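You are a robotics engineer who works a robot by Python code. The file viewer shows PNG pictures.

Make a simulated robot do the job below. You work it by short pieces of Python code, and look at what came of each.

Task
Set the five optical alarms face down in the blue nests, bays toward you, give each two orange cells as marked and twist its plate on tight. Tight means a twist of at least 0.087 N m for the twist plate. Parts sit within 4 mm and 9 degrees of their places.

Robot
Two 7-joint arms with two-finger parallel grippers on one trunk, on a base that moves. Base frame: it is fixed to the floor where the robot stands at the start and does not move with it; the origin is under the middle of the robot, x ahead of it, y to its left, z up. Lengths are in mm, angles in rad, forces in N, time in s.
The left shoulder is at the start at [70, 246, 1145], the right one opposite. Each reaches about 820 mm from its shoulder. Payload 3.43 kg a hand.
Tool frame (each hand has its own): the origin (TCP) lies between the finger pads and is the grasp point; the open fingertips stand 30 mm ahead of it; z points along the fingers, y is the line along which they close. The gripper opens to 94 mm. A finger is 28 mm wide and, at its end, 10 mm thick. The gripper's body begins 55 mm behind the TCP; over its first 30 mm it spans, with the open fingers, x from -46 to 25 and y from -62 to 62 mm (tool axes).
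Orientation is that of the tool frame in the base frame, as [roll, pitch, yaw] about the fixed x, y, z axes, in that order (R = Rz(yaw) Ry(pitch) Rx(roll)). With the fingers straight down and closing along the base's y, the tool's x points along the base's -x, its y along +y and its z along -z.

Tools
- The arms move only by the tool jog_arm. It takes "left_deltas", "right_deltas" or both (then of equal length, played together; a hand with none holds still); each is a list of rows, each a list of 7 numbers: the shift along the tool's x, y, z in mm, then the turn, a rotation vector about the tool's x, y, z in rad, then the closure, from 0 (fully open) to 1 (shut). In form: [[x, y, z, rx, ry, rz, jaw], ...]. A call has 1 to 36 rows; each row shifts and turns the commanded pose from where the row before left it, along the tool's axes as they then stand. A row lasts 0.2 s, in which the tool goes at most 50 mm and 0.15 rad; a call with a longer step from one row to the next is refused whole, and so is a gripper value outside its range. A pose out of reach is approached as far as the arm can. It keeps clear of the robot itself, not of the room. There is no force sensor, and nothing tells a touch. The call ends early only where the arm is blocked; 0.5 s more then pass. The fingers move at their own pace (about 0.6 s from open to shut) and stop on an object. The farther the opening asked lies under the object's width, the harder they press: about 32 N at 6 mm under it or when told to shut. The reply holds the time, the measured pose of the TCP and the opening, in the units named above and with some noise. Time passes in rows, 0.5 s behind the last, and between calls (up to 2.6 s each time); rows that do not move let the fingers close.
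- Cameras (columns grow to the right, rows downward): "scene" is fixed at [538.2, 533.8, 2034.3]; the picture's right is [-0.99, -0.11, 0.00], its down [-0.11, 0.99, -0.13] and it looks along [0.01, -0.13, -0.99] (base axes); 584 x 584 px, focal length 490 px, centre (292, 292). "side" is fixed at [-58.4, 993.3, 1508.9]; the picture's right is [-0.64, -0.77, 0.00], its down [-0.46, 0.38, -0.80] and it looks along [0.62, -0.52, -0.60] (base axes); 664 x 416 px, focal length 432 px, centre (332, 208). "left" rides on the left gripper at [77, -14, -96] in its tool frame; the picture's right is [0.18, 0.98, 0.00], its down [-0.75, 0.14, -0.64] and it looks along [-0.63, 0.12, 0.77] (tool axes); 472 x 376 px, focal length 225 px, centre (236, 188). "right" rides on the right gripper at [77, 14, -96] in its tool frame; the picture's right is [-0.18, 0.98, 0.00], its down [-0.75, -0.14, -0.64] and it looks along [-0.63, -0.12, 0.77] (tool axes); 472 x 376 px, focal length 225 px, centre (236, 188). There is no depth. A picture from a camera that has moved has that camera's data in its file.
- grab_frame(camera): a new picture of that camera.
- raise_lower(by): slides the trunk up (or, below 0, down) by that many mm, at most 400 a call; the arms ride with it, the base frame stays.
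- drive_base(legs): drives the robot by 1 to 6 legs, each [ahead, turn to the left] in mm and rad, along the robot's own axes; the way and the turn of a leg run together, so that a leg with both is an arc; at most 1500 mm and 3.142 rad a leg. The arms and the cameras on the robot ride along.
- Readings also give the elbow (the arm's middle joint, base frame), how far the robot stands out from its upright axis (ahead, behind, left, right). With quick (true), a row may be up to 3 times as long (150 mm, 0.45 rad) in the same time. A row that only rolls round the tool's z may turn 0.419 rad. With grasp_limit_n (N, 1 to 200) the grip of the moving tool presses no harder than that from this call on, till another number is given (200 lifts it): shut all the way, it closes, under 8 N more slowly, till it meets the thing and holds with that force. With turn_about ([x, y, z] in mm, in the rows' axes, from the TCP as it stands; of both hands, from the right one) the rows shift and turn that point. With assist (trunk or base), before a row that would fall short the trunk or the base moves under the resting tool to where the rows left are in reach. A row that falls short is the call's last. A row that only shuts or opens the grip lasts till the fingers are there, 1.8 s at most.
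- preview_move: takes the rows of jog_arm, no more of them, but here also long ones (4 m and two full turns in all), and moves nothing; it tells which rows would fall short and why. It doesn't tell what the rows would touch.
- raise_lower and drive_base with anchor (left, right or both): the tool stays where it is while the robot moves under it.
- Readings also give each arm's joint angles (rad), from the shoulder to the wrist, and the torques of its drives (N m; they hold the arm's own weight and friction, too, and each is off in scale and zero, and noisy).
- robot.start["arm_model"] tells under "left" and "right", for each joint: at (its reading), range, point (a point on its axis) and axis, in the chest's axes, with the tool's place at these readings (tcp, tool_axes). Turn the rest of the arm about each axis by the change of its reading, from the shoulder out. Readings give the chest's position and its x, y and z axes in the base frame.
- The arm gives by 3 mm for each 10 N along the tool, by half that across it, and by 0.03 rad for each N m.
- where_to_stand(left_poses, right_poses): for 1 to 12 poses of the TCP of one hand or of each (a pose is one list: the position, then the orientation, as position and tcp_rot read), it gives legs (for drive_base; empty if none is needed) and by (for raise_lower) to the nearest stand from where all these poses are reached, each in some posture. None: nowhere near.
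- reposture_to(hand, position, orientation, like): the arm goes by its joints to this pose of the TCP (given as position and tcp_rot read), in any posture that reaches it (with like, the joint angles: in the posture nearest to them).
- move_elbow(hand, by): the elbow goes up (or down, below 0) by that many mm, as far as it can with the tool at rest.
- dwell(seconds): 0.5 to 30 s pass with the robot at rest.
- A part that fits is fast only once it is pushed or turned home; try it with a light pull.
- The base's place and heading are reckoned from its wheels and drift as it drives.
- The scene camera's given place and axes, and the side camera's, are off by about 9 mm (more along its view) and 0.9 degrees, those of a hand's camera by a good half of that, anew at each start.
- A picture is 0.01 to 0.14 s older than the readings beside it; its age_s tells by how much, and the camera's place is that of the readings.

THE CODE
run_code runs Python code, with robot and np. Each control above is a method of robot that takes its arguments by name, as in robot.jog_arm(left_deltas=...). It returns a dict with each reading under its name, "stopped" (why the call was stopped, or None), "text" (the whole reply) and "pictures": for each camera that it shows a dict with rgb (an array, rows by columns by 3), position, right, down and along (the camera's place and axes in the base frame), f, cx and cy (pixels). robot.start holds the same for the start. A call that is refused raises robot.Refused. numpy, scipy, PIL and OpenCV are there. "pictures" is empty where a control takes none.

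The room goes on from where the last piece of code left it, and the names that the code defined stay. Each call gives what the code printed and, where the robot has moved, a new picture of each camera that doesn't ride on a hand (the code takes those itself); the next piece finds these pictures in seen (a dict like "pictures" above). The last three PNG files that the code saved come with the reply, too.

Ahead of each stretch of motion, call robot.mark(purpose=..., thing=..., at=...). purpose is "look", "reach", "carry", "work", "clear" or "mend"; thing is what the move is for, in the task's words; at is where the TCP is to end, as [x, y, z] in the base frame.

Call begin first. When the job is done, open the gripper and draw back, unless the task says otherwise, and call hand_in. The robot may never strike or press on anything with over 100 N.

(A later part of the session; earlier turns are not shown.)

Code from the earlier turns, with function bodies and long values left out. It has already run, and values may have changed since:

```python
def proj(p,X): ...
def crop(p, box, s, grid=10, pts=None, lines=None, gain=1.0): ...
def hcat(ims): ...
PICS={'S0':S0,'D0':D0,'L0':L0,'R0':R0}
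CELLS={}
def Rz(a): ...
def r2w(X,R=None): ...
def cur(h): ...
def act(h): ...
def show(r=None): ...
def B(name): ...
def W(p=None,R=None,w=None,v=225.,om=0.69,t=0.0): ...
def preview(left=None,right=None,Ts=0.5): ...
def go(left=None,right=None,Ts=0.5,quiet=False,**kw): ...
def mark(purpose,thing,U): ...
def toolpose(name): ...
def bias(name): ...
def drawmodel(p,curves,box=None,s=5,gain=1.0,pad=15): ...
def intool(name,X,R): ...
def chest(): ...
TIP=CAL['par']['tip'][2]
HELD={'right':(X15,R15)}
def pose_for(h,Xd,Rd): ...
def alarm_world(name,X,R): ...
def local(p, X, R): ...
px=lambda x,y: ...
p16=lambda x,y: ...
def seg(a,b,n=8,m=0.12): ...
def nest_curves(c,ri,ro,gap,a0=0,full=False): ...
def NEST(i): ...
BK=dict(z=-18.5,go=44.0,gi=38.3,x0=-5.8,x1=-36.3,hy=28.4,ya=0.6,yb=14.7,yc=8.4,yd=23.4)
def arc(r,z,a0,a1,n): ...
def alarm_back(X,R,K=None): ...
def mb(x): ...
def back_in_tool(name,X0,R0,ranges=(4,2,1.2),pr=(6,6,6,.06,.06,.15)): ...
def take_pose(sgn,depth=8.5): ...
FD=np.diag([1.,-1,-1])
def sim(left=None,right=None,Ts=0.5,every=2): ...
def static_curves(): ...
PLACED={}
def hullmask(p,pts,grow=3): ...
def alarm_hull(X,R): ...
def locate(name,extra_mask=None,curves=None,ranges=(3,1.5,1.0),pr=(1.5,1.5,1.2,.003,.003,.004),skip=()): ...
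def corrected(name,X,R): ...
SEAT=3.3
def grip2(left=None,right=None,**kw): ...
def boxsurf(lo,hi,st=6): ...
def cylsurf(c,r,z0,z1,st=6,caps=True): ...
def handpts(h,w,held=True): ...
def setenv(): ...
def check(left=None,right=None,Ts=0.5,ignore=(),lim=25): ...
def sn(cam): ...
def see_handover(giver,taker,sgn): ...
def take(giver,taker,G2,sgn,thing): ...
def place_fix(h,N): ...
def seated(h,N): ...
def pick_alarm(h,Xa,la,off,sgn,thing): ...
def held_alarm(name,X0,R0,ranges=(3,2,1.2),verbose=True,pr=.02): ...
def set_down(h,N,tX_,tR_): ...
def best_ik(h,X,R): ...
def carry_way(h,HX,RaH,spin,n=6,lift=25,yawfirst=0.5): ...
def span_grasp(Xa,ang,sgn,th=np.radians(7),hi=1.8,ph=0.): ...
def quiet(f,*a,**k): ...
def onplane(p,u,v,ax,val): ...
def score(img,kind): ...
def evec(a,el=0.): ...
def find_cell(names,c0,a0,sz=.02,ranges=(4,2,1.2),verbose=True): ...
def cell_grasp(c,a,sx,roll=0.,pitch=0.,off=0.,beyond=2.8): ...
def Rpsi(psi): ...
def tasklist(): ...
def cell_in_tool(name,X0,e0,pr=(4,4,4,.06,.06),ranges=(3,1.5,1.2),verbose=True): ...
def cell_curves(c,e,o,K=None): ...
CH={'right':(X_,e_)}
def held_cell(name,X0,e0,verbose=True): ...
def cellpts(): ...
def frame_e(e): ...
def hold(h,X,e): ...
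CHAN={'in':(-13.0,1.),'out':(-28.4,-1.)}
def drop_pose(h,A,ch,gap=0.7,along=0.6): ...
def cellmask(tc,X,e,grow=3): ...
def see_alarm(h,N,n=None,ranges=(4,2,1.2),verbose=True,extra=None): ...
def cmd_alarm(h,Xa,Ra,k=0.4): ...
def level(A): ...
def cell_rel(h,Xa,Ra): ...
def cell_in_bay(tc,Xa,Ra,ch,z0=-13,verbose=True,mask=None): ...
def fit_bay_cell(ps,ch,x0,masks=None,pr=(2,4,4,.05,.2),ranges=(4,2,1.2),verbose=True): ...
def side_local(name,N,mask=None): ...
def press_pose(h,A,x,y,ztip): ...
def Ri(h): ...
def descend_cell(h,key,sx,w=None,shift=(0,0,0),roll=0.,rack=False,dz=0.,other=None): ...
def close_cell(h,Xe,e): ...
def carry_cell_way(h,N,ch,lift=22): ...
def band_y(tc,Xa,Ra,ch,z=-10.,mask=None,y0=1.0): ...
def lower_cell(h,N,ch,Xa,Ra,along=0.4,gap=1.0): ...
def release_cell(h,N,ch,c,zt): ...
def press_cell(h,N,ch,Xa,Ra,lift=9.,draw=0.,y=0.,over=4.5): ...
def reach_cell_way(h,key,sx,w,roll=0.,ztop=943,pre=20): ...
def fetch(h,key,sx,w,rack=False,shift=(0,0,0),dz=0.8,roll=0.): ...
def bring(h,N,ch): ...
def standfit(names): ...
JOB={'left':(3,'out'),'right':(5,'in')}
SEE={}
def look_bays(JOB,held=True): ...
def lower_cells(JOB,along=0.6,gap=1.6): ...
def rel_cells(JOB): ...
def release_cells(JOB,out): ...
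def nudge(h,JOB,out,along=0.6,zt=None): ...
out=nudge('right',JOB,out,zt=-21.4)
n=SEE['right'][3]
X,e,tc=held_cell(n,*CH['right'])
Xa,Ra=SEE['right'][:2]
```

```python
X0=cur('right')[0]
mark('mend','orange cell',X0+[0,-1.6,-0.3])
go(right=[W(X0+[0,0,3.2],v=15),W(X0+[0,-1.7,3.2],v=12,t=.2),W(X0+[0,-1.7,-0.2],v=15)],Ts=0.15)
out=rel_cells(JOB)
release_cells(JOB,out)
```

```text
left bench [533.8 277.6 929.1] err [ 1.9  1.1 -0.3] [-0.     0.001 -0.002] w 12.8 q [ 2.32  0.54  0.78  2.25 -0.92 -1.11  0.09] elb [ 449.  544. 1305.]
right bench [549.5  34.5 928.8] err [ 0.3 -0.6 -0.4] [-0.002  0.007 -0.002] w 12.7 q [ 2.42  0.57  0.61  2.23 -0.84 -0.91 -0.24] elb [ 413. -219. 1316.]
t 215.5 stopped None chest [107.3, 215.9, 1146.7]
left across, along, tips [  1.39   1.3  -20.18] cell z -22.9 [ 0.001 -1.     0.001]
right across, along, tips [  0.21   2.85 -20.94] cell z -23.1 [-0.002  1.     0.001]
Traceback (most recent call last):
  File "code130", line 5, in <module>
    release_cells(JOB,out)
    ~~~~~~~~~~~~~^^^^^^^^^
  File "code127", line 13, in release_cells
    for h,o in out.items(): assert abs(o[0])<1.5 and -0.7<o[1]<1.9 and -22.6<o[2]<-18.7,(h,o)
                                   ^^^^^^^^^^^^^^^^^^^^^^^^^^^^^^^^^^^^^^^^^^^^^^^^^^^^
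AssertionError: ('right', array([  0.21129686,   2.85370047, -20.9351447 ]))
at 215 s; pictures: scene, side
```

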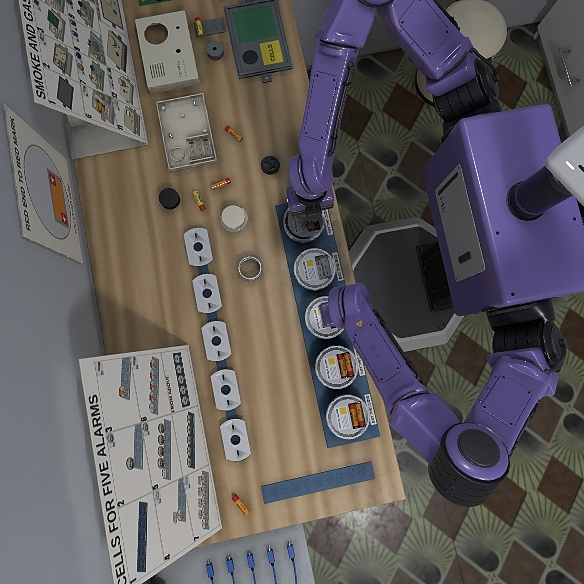

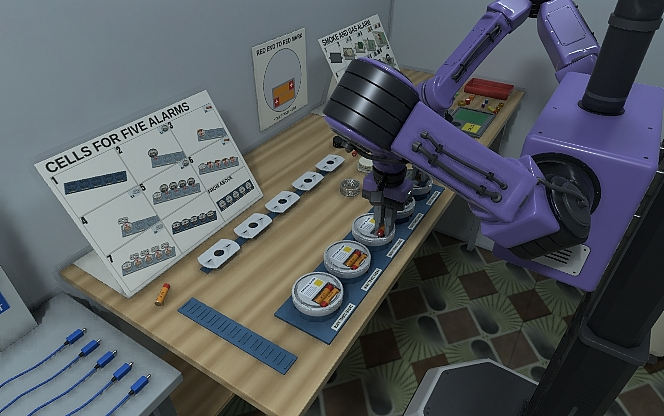

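```python
go(right=[W(cur('right')[0]+[0,2.3,-0.3],v=12,t=.2)],Ts=0.15,quiet=True)
out=rel_cells(JOB)
out['left'][0]=min(out['left'][0],1.45)
release_cells(JOB,out)
```

```text
left across, along, tips [  1.05   1.35 -20.13] cell z -22.8 [ 0.002 -1.     0.001]
right across, along, tips [  0.28   2.7  -20.64] cell z -22.8 [-0.001  1.    -0.003]
Traceback (most recent call last):
  File "code131", line 4, in <module>
    release_cells(JOB,out)
    ~~~~~~~~~~~~~^^^^^^^^^
  File "code127", line 13, in release_cells
    for h,o in out.items(): assert abs(o[0])<1.5 and -0.7<o[1]<1.9 and -22.6<o[2]<-18.7,(h,o)
                                   ^^^^^^^^^^^^^^^^^^^^^^^^^^^^^^^^^^^^^^^^^^^^^^^^^^^^
AssertionError: ('right', array([  0.27924875,   2.7010341 , -20.6372164 ]))
at 216 s; pictures: scene, side
```

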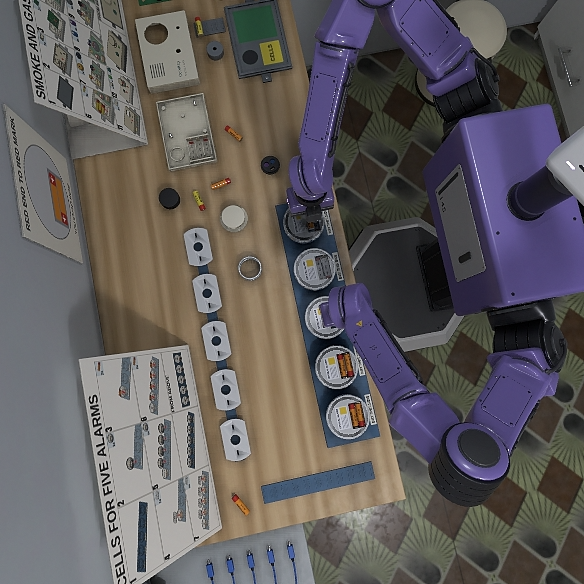

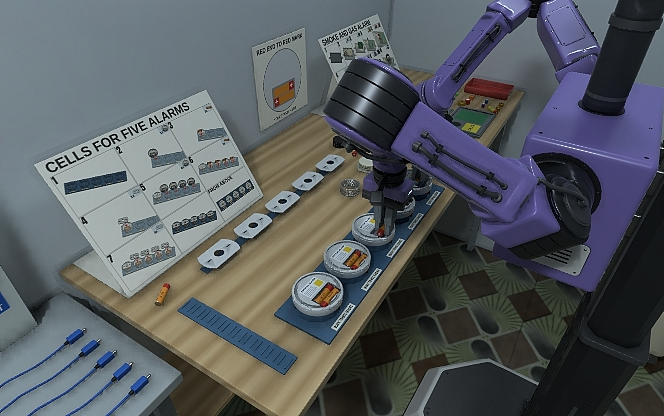

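```python
show()
Rs=[k for k in PICS if k[0]=='R'][-5:]
for k in Rs:
    quiet(lambda:None); _,Xa,Ra,tc=see_alarm('right',5,k,verbose=False); Aw=alarm_world(k,Xa,Ra); print(k,'alarm-nest',np.round(Aw[0]-NEST(5),2),'tool',np.round(toolpose(k)[0],2),'meas',np.round(r2w(np.array(PICS[k]['read']['right_position'])),1),'rel',np.round(cell_rel('right',Xa,Ra)[0],2))
hcat([drawmodel(B(k),static_curves()[-4:],(110,60,360,240),3.9,gain=1.5) for k in Rs[-2:]]).save('a.png')
```

```text
left bench [533.5 277.7 929.1] err [ 1.5  1.3 -0.3] [-0.    -0.001 -0.002] w 12.8 q [ 2.32  0.54  0.78  2.25 -0.92 -1.11  0.09] elb [ 449.  544. 1305.]
right bench [548.8  36.6 929.5] err [-0.3 -0.9  0.6] [-0.006  0.004 -0.001] w 12.7 q [ 2.42  0.56  0.62  2.22 -0.84 -0.91 -0.24] elb [ 416. -219. 1321.]
t 216.1 stopped None chest [106.9, 215.9, 1146.7]
R134 alarm-nest [-1.03 -1.04  4.86] tool [547.77  39.44 941.59] meas [547.4  40.  941.4] rel [-13.53  -0.55 -34.7 ]
R136 alarm-nest [-1.47 -1.14  4.34] tool [547.74  39.83 931.29] meas [547.8  39.  931.7] rel [-13.13  -1.08 -24.93]
R138 alarm-nest [-0.91 -2.29  4.16] tool [548.28  38.2  930.79] meas [548.9  37.5 930.7] rel [-13.1   -0.74 -24.66]
R140 alarm-nest [-0.23 -2.42  4.47] tool [549.32  34.79 929.6 ] meas [549.5  34.5 928.8] rel [-12.79   2.85 -23.1 ]
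R142 alarm-nest [-1.06 -0.72  4.05] tool [548.53  36.7  928.9 ] meas [548.8  36.6 929.5] rel [-12.72   2.7  -22.8 ]
at 216 s; pictures: a.png
```

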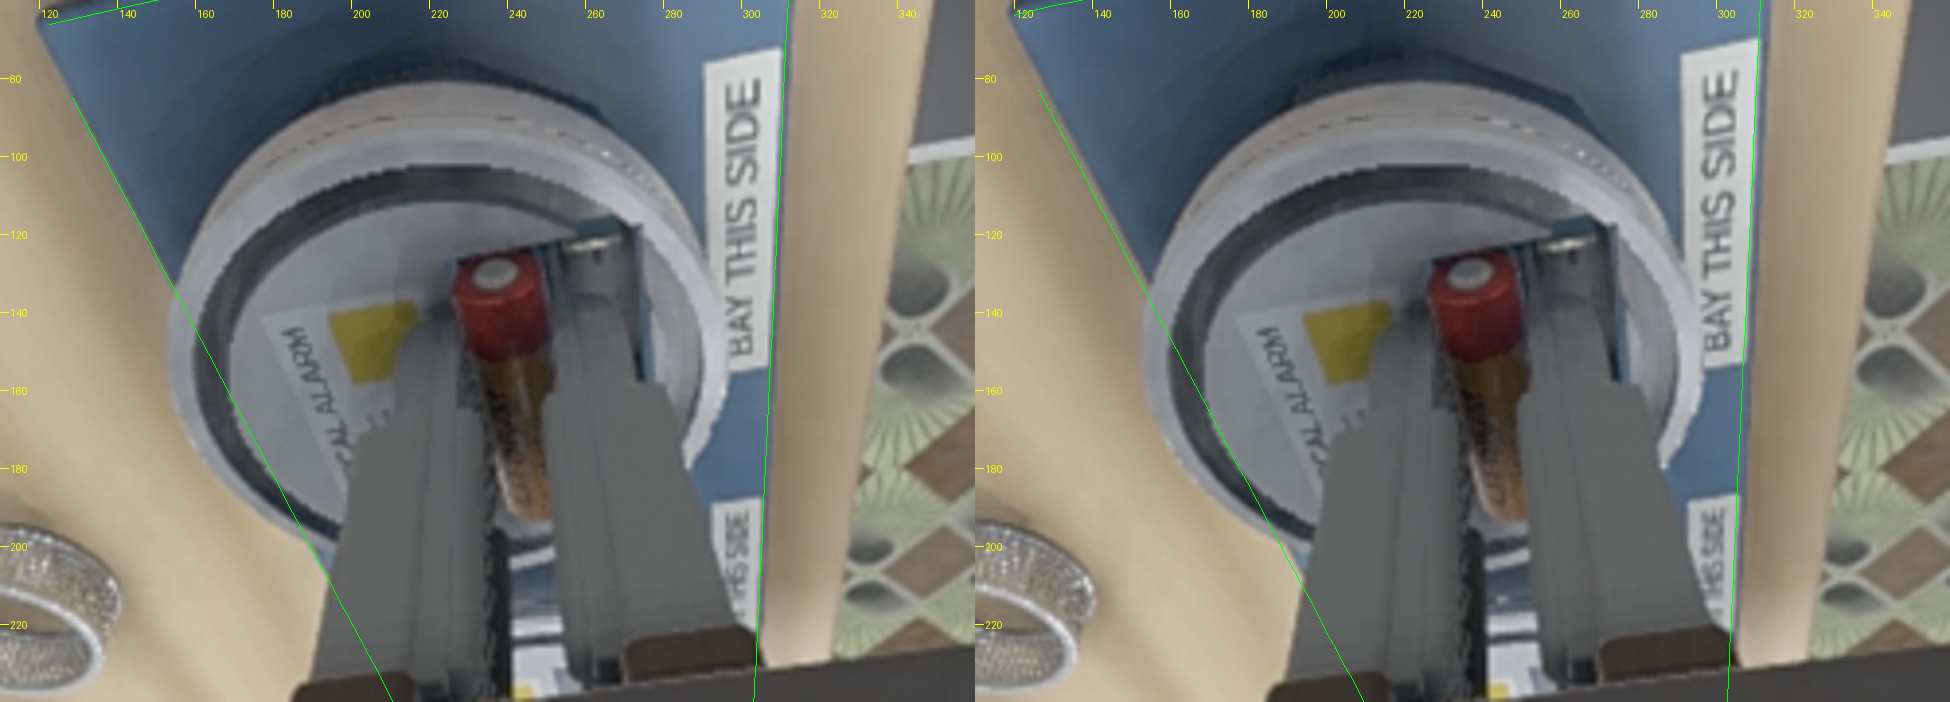

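```python
X0=cur('right')[0]
go(right=[W(X0+[0,0,3.0],v=15),W(X0+[0,1.2,3.0],v=12,t=.2),W(X0+[0,1.2,1.4],v=12)],Ts=0.15)
out=rel_cells(JOB)
out['left'][0]=min(out['left'][0],1.45)
release_cells(JOB,out)
```

```text
left bench [533.7 277.8 929.1] err [ 1.7  1.3 -0.3] [-0.     0.001 -0.002] w 12.8 q [ 2.32  0.54  0.78  2.25 -0.92 -1.11  0.09] elb [ 449.  544. 1305.]
right bench [549.   38.6 930.3] err [-0.2 -0.   0. ] [-0.003  0.005 -0.002] w 12.7 q [ 2.42  0.56  0.62  2.22 -0.83 -0.91 -0.24] elb [ 417. -216. 1319.]
t 217.4 stopped None chest [107.2, 216.0, 1146.7]
left across, along, tips [  1.32   1.48 -20.13] cell z -22.8 [ 0.002 -1.     0.   ]
right across, along, tips [  0.35   0.12 -21.55] cell z -23.7 [ 0.001  1.    -0.002]
left bench [533.8 277.6 929. ] err [ 1.9  1.1 -0.4] [-0.     0.001 -0.002] w 19.2 q [ 2.32  0.54  0.78  2.25 -0.92 -1.11  0.09] elb [ 449.  544. 1305.]
right bench [549.2  39.  930.3] err [0.  0.3 0. ] [-0.001  0.005 -0.002] w 18.9 q [ 2.42  0.56  0.62  2.22 -0.83 -0.91 -0.24] elb [ 417. -217. 1324.]
t 218.0 stopped None chest [107.2, 215.9, 1146.7]
edgefit n 157 of 260 med px 0.13
alarm 3 seen off by (its axes) [-0.85  1.51 -0.68] [ 0.     0.    -0.001]
edgefit n 178 of 260 med px 0.12
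alarm 5 seen off by (its axes) [-0.81  0.73 -1.28] [-0.002  0.001 -0.001]
at 218 s; pictures: scene, side, b.png
```

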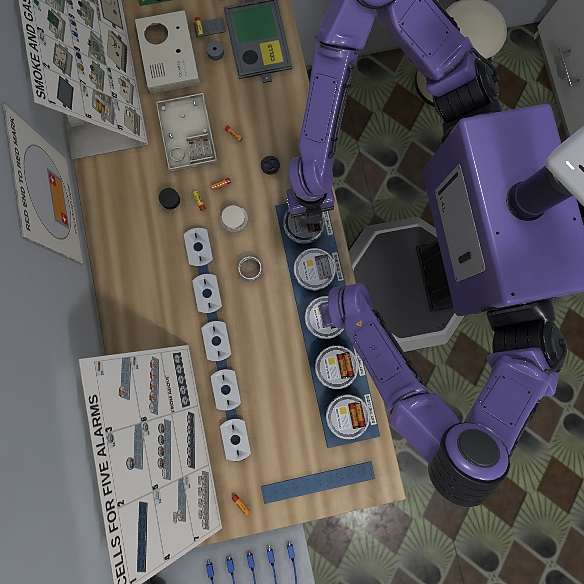

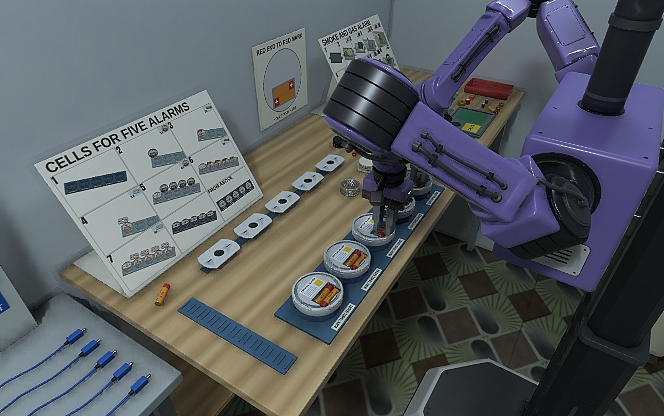

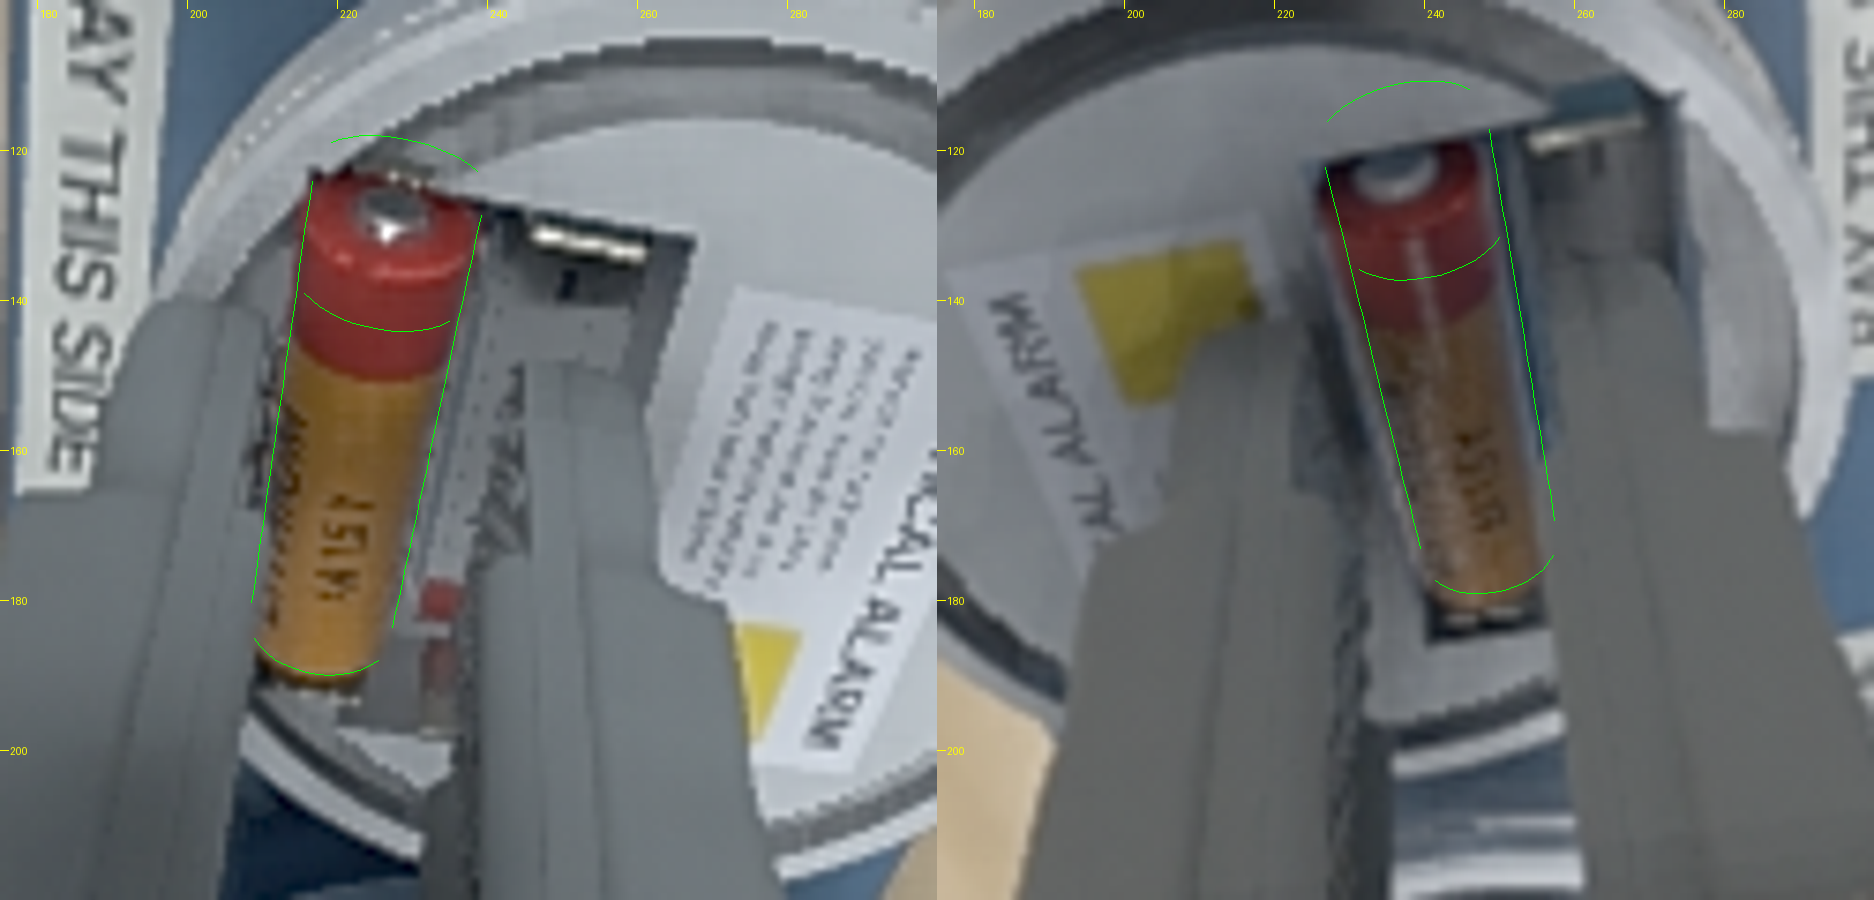

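```python
def press_cells(JOB,lift=9.,draw=1.,y=3.,over=4.5):
    ws={}
    for h,(N,ch) in JOB.items():
        x0,sg=CHAN[ch]; xp=-17.0 if ch=='in' else -24.3; A=level(cmd_alarm(h,*SEE[h][:2],0.4))
        up_=press_pose(h,A,xp,sg*y,BK['z']-lift); t_=press_pose(h,A,xp,sg*y,BK['z']-lift+3); dn_=press_pose(h,A,xp,sg*(y-draw),BK['z']+over); X0=cur(h)[0]
        ws[h]=[W(np.r_[X0[:2],up_[0][2]-1],v=35),W(*up_,0,t=0.35),W(t_[0],v=22),W(dn_[0],v=20)]
    mark('work','orange cell',ws[list(JOB)[0]][-1]['p']); go(**ws,Ts=0.2); ims=[]; T={}
    for h,(N,ch) in JOB.items():
        n,Xa,Ra,tc=see_alarm(h,N); SEE[h]=(Xa,Ra,tc,n); T[h]=Ra.T@(np.array([0,0,TIP])-Xa); print(h,'tips in alarm frame',np.round(T[h],2))
        ims.append(crop(tc,(160,90,310,210),6.4,10,gain=1.5))
    hcat(ims).save('b.png'); return T
T=press_cells(JOB)
```

```text
left bench [536.  277.4 926.6] err [0.4 1.2 3.6] [ 0.003 -0.002  0.002] w 0.0 q [ 2.31  0.52  0.77  2.24 -0.93 -1.1   0.09] elb [ 453.  539. 1304.]
right bench [544.7  43.  925.4] err [0.1 0.3 2.9] [-0.    -0.004 -0.003] w 0.3 q [ 2.43  0.41  0.63  2.21 -0.82 -0.94 -0.14] elb [ 424. -181. 1338.]
t 219.7 stopped None chest [105.4, 214.5, 1146.7]
edgefit n 115 of 260 med px 0.29
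alarm 3 seen off by (its axes) [-3.45 -4.45 -7.37] [-0.    -0.001  0.024]
left tips in alarm frame [-22.57   3.63 -11.28]
edgefit n 181 of 260 med px 0.1
alarm 5 seen off by (its axes) [-0.76  0.31 -0.77] [ 0.001 -0.001  0.007]
right tips in alarm frame [-17.46   2.65 -17.02]
at 220 s; pictures: scene, side, b.png
```

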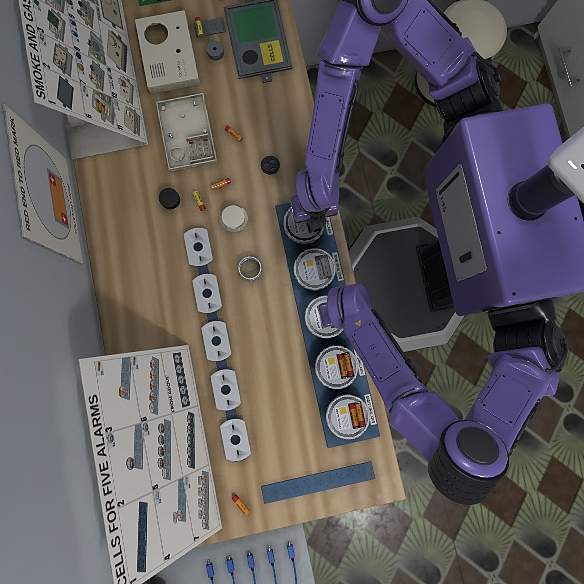

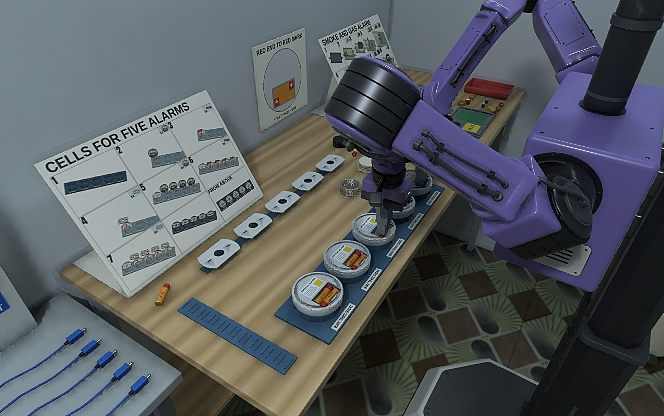

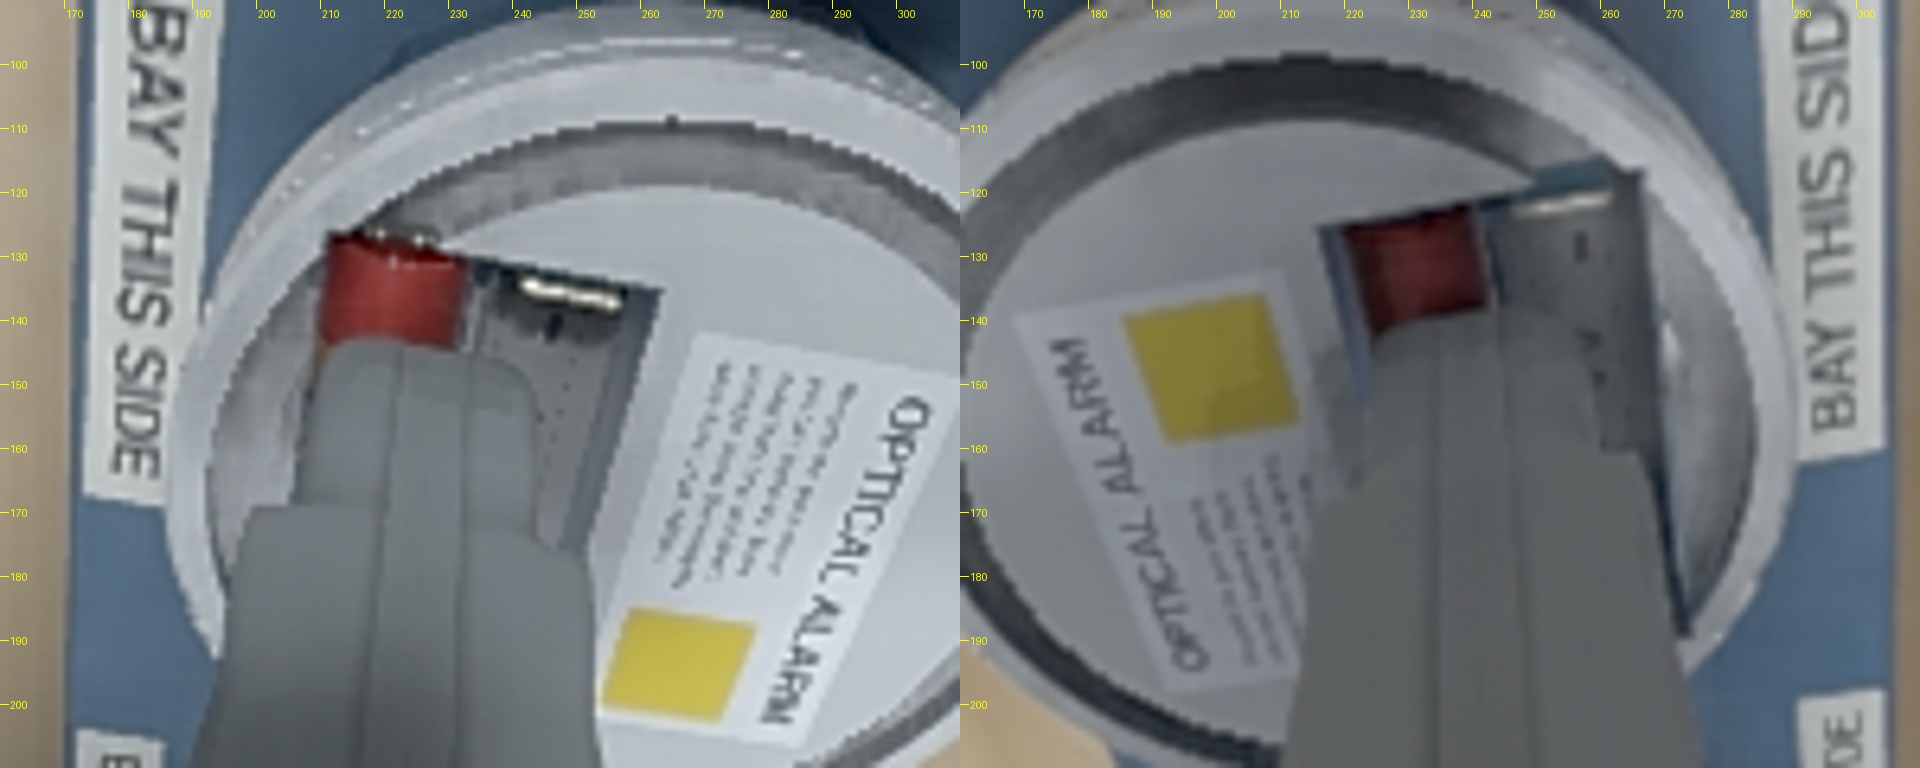

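```python
PLACED[3]=(NEST(3)+[-1.2,-1.5,SEAT+.7],FD); PLACED[5]=(NEST(5)+[-.8,-.6,SEAT+.9],FD); setenv()
n=SEE['left'][3]; n,Xa,Ra,tc=see_alarm('left',3,n,ranges=(3,2,1.2)); print(np.round(Ra.T@(np.array([0,0,TIP])-Xa),2))
x=find_cell([k for k in PICS if k[0]=='L' and PICS[k]['stand']==2][-4],*CELLS['l1'],ranges=(4,2,1.2)); print(x,CELLS['l1'])
for k in PICS:
    if k[0]=='L' and 118<int(k[1:])<130:
        p=B(k); q=proj(p,CELLS['l1'][0])
        if 10<q[0]<460 and 10<q[1]<240: print(k,np.round(q),np.round(find_cell(k,*CELLS['l1'],ranges=(4,2,1.2)),2))
gl,Rl=cell_grasp(*CELLS['l1'],-1,np.radians(8)); print(gl-190*Rl[:,2])
gr,Rr5=cell_grasp(*CELLS['l5'],-1)
Xl_=cur('left')[0]; Xr=cur('right')[0]
wl=[W(np.r_[Xl_[:2],943],v=60),W(np.r_[gl[:2]-[38,42],945],Rl,24,v=220),W(gl-20*Rl[:,2],v=120)]
wr=[W(np.r_[Xr[:2],943],v=60),W(np.r_[gr[:2]+[8,28],943],Rr5,24,v=200),W(gr+[0,0,20],v=100)]
check(wl+[W(gl)],wr+[W(gr)]); preview(wl+[W(gl)],wr+[W(gr)])
```

```text
edgefit n 178 of 260 med px 0.1
alarm 3 seen off by (its axes) [-0.4   0.84 -0.75] [-0.    -0.002 -0.007]
[-24.51  -3.86 -17.16]
edgefit n 62 of 90 med px 0.23
[840.41051983 649.05467214 858.49921549  -1.11972153] (array([840.31091318, 650.37725866, 858.49992156]), np.float64(-1.1280880294039546))
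edgefit n 62 of 90 med px 0.23
L125 [128. 144.] [840.41 649.05 858.5   -1.12]
edgefit n 83 of 90 med px 0.19
L126 [119. 157.] [839.48 648.84 858.5   -1.07]
edgefit n 83 of 90 med px 0.18
L127 [119. 157.] [839.54 648.97 858.5   -1.07]
edgefit n 84 of 90 med px 0.17
L128 [119. 157.] [839.49 648.91 858.5   -1.07]
[ 813.10282152  637.47808447 1072.75042056]
rows 18 
  l-nest3: 0:20 
  l-placed3: 0:2 1:4 2:11 3:15 4:16 
  r-nest5: 0:19 
  r-placed5: 0:1 1:3 2:11 3:15 4:15 5:15 6:15 7:15 8:15 9:15 10:17 11:20 12:25 
  l-placed2: 4:16 5:16 6:21 
  r-table: 14:24 15:10 16:4 17:4 
  l-table: 15:20 16:7 17:1 
  l-base1: 16:25 17:21 
  l-sheet1: 17:22
18 rows: every row is in reach
at 220 s; pictures: scene, side
```

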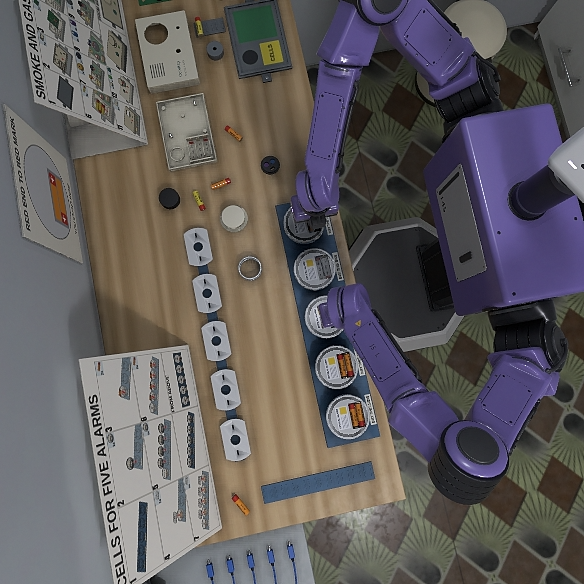

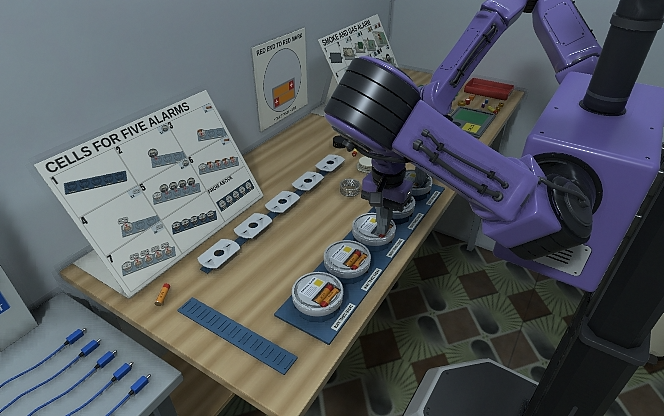

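```python
CELLS['l1']=(np.array([840,649,858.4]),np.radians(-62.5))
gl,Rl=cell_grasp(*CELLS['l1'],-1,np.radians(7))
wl=[W(np.r_[Xl_[:2],943],v=60),W(np.r_[gl[:2]-[38,42],945],Rl,24,v=220),W(gl-22*Rl[:,2],v=120)]
wr=[W(np.r_[Xr[:2],943],v=60),W(np.r_[gr[:2]+[8,28],943],Rr5,24,v=200),W(gr+[0,0,22],v=100)]
mark('reach','orange cell',gl)
go(wl,wr,Ts=0.4)
def aim_cells(PK,show_=True):
    out={}; ims=[]
    for h,(key,sx,roll) in PK.items():
        n=sn(h); c,a=CELLS[key]; x=find_cell(n,c,a,ranges=(5,2,1.2)); CELLS[key]=(x[:3],x[3])
        g,R=cell_grasp(x[:3],x[3],sx,roll); e=act(h)[0]-cur(h)[0]; gc=g+(0.4*e-bias(n))*[1,1,0]+[0,0,0.3]
        print(h,'found',np.round(x[:3]-c,1),round(np.degrees(x[3]-a),1),'move',np.round(gc-cur(h)[0],1)); out[h]=(gc,R)
        ims.append(drawmodel(B(n),cell_curves(x[:3],evec(x[3]),B(n)['position']),(170,80,300,210),7,gain=1.3))
    hcat(ims).save('a.png'); return out
PK={'left':('l1',-1,np.radians(7)),'right':('l5',-1,0.)}
AIM=aim_cells(PK)
```

```text
left bench [836.1 647.2 904.5] err [ 1.3  0.9 -1.9] [-0.002  0.006 -0.   ] w 24.2 q [ 1.7   0.61  0.8   0.55 -0.53 -1.43 -0.83] elb [ 493.  560. 1156.]
right bench [514.9 -68.2 906.5] err [ 0.2  1.2 -0.4] [ 0.002 -0.    -0.   ] w 23.2 q [ 2.7   0.37  0.13  2.39 -0.75 -0.58  0.6 ] elb [ 374. -180. 1380.]
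t 223.5 stopped None chest [107.8, 216.3, 1147.0]
edgefit n 70 of 90 med px 0.25
left found [-1.6 -0.6 -0. ] 2.6 move [ -0.7   0.2 -21.5]
edgefit n 84 of 90 med px 0.19
right found [ 0.1 -1.  -0. ] 1.2 move [  0.2  -1.3 -21.7]
at 224 s; pictures: scene, side, a.png
```

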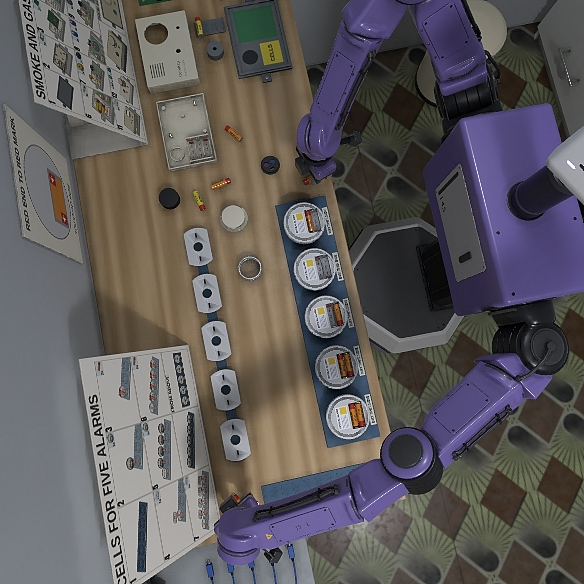

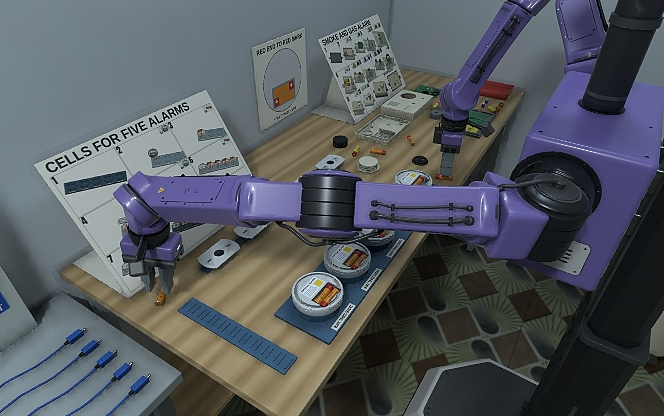

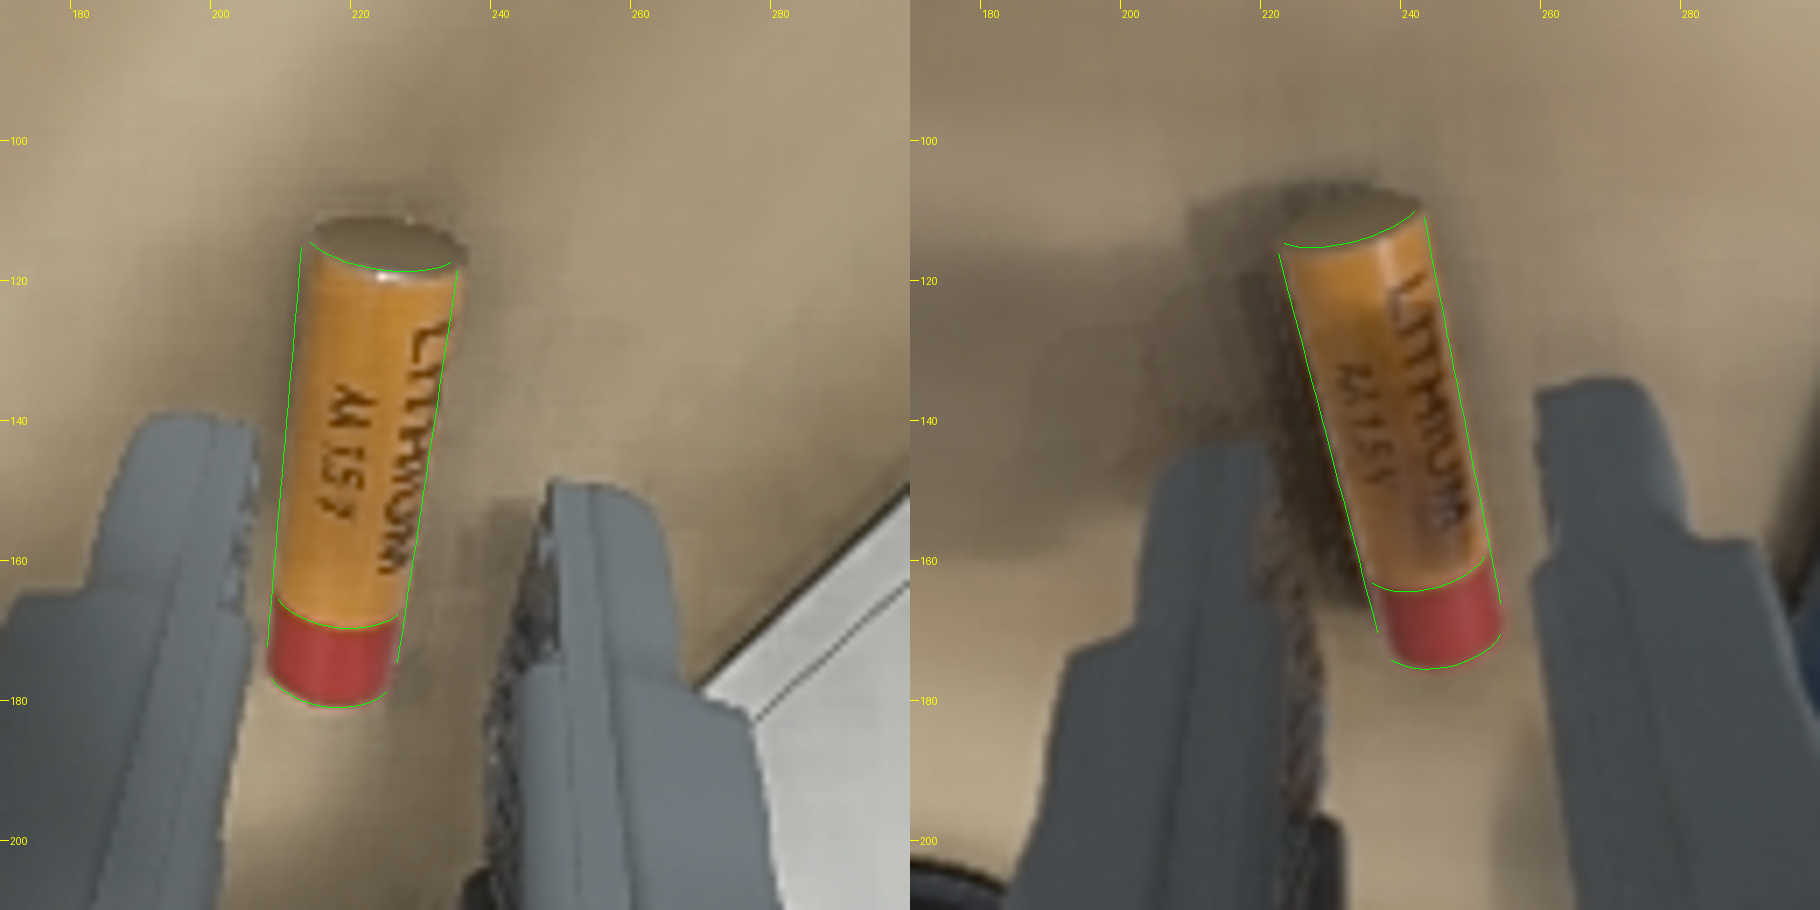

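```python
def down_cells(PK,AIM,dz={}):
    mark('reach','orange cell',AIM[list(PK)[0]][0])
    go(**{h:[W(AIM[h][0]+[0,0,dz.get(h,0)]-10*AIM[h][1][:,2],AIM[h][1],v=50),W(AIM[h][0]+[0,0,dz.get(h,0)],v=32)] for h in PK},Ts=0.25); out={}
    for h,(key,sx,roll) in PK.items():
        n=sn(h); x=find_cell(n,*CELLS[key],ranges=(3,1.5,1.2)); Xe,Re=intool(n,x[:3],Rz(x[3])); print(h,'cell in tool',np.round(Xe,2),np.round(Re[:,0],3)); out[h]=Xe
    return out
def close_cells(PK,IN):
    for h in PK: assert abs(IN[h][1])<3.5 and 23<IN[h][2]<28
    r=grip2(**{h:5 for h in PK}); ims=[]
    assert not r['stopped']
    for h,(key,sx,roll) in PK.items():
        assert 11.5<r[h+'_grip_width']<15
        n=sn(h); X,e,tc=held_cell(n,IN[h],np.array([sx*1.,0,0])); print(h,'held',np.round(X,2),np.round(e,3)); hold(h,X,e)
        ims.append(drawmodel(tc,cell_curves(X,e,tc['position']),(170,100,300,220),7,gain=1.3))
    hcat(ims).save('b.png')
IN=down_cells(PK,AIM,{'left':1.2})
close_cells(PK,IN)
JOB={'left':(3,'in'),'right':(5,'out')}
dl,wl=carry_cell_way('left',3,'in'); dr,wr=carry_cell_way('right',5,'out'); check(wl,wr); preview(wl,wr); print(dl[1],dr[1])
```

```text
left bench [837.7 645.9 883.6] err [ 3.6 -0.7 -2.5] [-0.004  0.004 -0.002] w 24.2 q [ 1.65  0.59  0.79  0.51 -0.52 -1.4  -0.81] elb [ 501.  555. 1146.]
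right bench [514.8 -70.  885.9] err [-0.1  0.7  0.7] [ 0.002  0.004 -0.002] w 23.2 q [ 2.62  0.33  0.12  2.37 -0.81 -0.5   0.6 ] elb [ 388. -170. 1374.]
t 224.7 stopped None chest [107.9, 216.5, 1147.0]
edgefit n 78 of 90 med px 0.22
left cell in tool [ 2.25 -0.71 25.5 ] [-1.     0.001  0.001]
edgefit n 85 of 90 med px 0.24
right cell in tool [-0.02 -0.39 27.75] [-1.    -0.002 -0.003]
left bench [835.3 645.3 883.3] err [ 1.2 -1.2 -2.8] [-0.004  0.004 -0.002] w 13.0 q [ 1.65  0.59  0.79  0.52 -0.52 -1.4  -0.81] elb [ 500.  557. 1146.]
right bench [514.7 -70.  885.6] err [-0.2  0.7  0.4] [ 0.002  0.004 -0.002] w 13.0 q [ 2.62  0.33  0.12  2.37 -0.81 -0.5   0.6 ] elb [ 388. -170. 1374.]
t 225.2 stopped None chest [107.8, 216.3, 1147.0]
edgefit n 33 of 44 med px 0.2
left held [ 2.11  0.19 25.57] [-1.     0.     0.001]
edgefit n 41 of 44 med px 0.27
right held [-0.62 -0.23 27.77] [-1.     0.     0.001]
rows 19 
  l-table: 0:5 1:14 
  r-table: 0:2 1:11 
  r-placed5: 5:21 6:16 7:16 8:16 9:16 10:15 11:15 12:15 13:12 14:9 15:8 16:8 17:8 18:8 
  l-placed2: 12:21 13:18 14:18 15:24 
  l-placed3: 14:17 15:17 16:14 17:11 18:10
19 rows: every row is in reach
[[ 0.          1.          0.        ]
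 [ 0.99999976  0.         -0.00069841]
 [-0.00069841  0.         -0.99999976]] [[ 0.         -1.          0.        ]
 [-0.99999977  0.          0.00067665]
 [-0.00067665  0.         -0.99999977]]
at 225 s; pictures: scene, side, b.png
```

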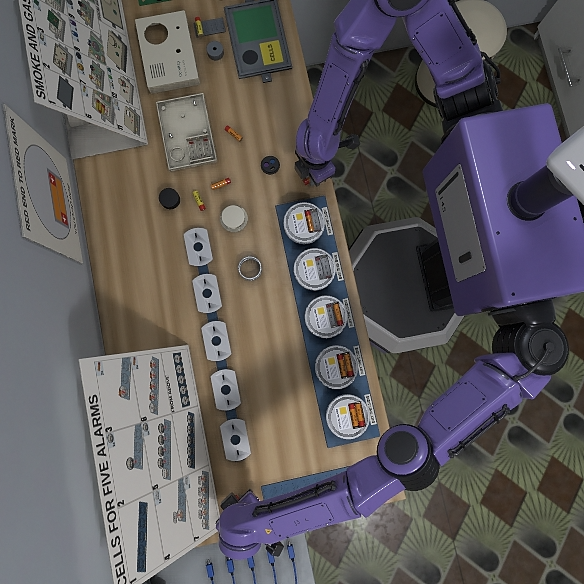

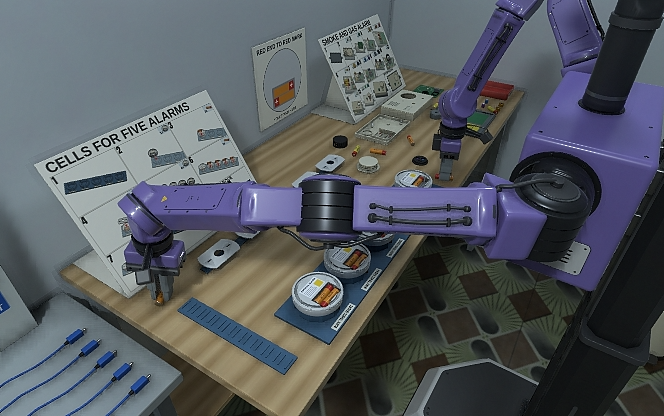

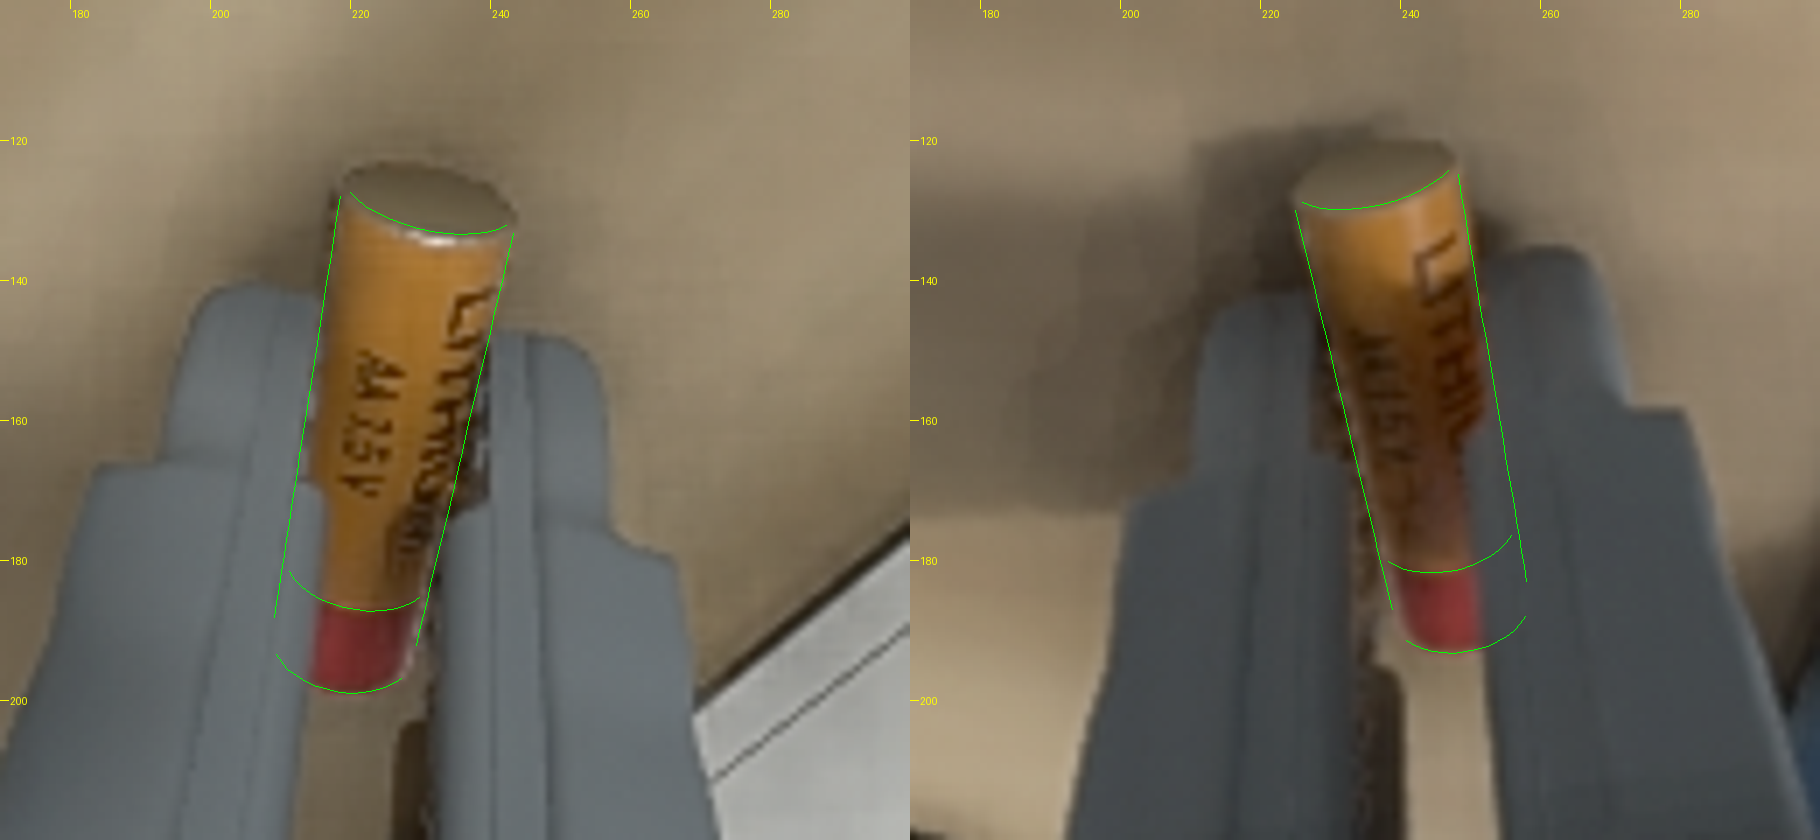

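```python
mark('carry','orange cell',dl[0])
go(wl,wr,Ts=0.4)
look_bays(JOB)
for h,(N,ch) in JOB.items(): print(h,'first cell band',band_y(SEE[h][2],*SEE[h][:2],'in' if ch=='out' else 'out'))
def release_cells(JOB,out):
    for h,o in out.items(): assert abs(o[0])<1.6 and -0.1<o[1]<2.4 and -22.6<o[2]<-18.7,(h,o)
    h=list(JOB)[0]; mark('work','orange cell',cur(h)[0]); grip2(**{h:19 for h in JOB}); ims=[]
    for h,(N,ch) in JOB.items():
        HELD[h]=None; CH[h]=None; x0,sg=CHAN[ch]
        n,Xa,Ra,tc=see_alarm(h,N); SEE[h]=(Xa,Ra,tc,n); p=local(tc,Xa,Ra); p['rgb']=tc['rgb']
        ims.append(drawmodel(p,cell_curves(np.array([x0,sg*1.4,-10]),np.array([0,sg,0.]),p['position']),(175,100,300,220),7.5,gain=1.5))
    hcat(ims).save('b.png')
out=lower_cells(JOB,along=1.2,gap=1.8)
release_cells(JOB,out)
```

```text
left bench [548.5 272.2 941.2] err [0.7 0.6 0.6] [0.005 0.005 0.003] w 13.0 q [ 2.33  0.52  0.79  2.19 -0.85 -1.14  0.05] elb [ 450.  538. 1310.]
right bench [533.6  45.7 939.5] err [ 0.7  0.7 -1.3] [ 0.002  0.002 -0.001] w 13.0 q [ 2.48  0.43  0.65  2.25 -0.78 -0.97 -0.13] elb [ 413. -185. 1343.]
t 229.2 stopped None chest [107.1, 214.8, 1147.5]
left slip [-1.01 -0.34  0.08]
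edgefit n 129 of 260 med px 0.11
alarm 3 seen off by (its axes) [ 0.02  1.48 -0.26] [ 0.001 -0.001 -0.01 ]
right slip [-0.61  0.16  0.  ]
edgefit n 188 of 260 med px 0.1
alarm 5 seen off by (its axes) [ 0.2  -1.06 -0.35] [ 0.001 -0.     0.009]
left first cell band 1.31
right first cell band 1.59
left bench [547.8 270.2 928.3] err [ 0.7  1.1 -0.3] [ 0.003  0.005 -0.004] w 13.0 q [ 2.3   0.5   0.78  2.19 -0.89 -1.1   0.06] elb [ 453.  533. 1304.]
right bench [533.4  46.4 927.7] err [ 0.7 -0.  -1.6] [ 0.001  0.002 -0.003] w 13.0 q [ 2.45  0.42  0.64  2.24 -0.82 -0.94 -0.1 ] elb [ 422. -179. 1338.]
t 230.5 stopped None chest [106.9, 216.3, 1145.3]
left across, along, tips [ -0.37   0.74 -19.25] cell z -22.8 [-0.009  1.     0.001]
right across, along, tips [  0.11   0.52 -18.78] cell z -20.2 [ 0.001 -1.     0.001]
left bench [547.9 270.3 928.3] err [ 0.8  1.2 -0.3] [ 0.003  0.005 -0.004] w 19.1 q [ 2.3   0.5   0.78  2.19 -0.89 -1.1   0.06] elb [ 453.  533. 1304.]
right bench [531.6  47.3 928.3] err [-1.2  0.9 -1. ] [ 0.001  0.002 -0.003] w 18.8 q [ 2.45  0.42  0.64  2.25 -0.82 -0.94 -0.1 ] elb [ 422. -180. 1337.]
t 231.1 stopped None chest [106.8, 216.4, 1145.4]
edgefit n 162 of 260 med px 0.12
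alarm 3 seen off by (its axes) [ 0.32  1.84 -0.17] [-0.    -0.002 -0.012]
edgefit n 195 of 260 med px 0.1
alarm 5 seen off by (its axes) [-0.7  -0.89 -0.47] [0.001 0.    0.015]
at 231 s; pictures: scene, side, a.png, b.png
```

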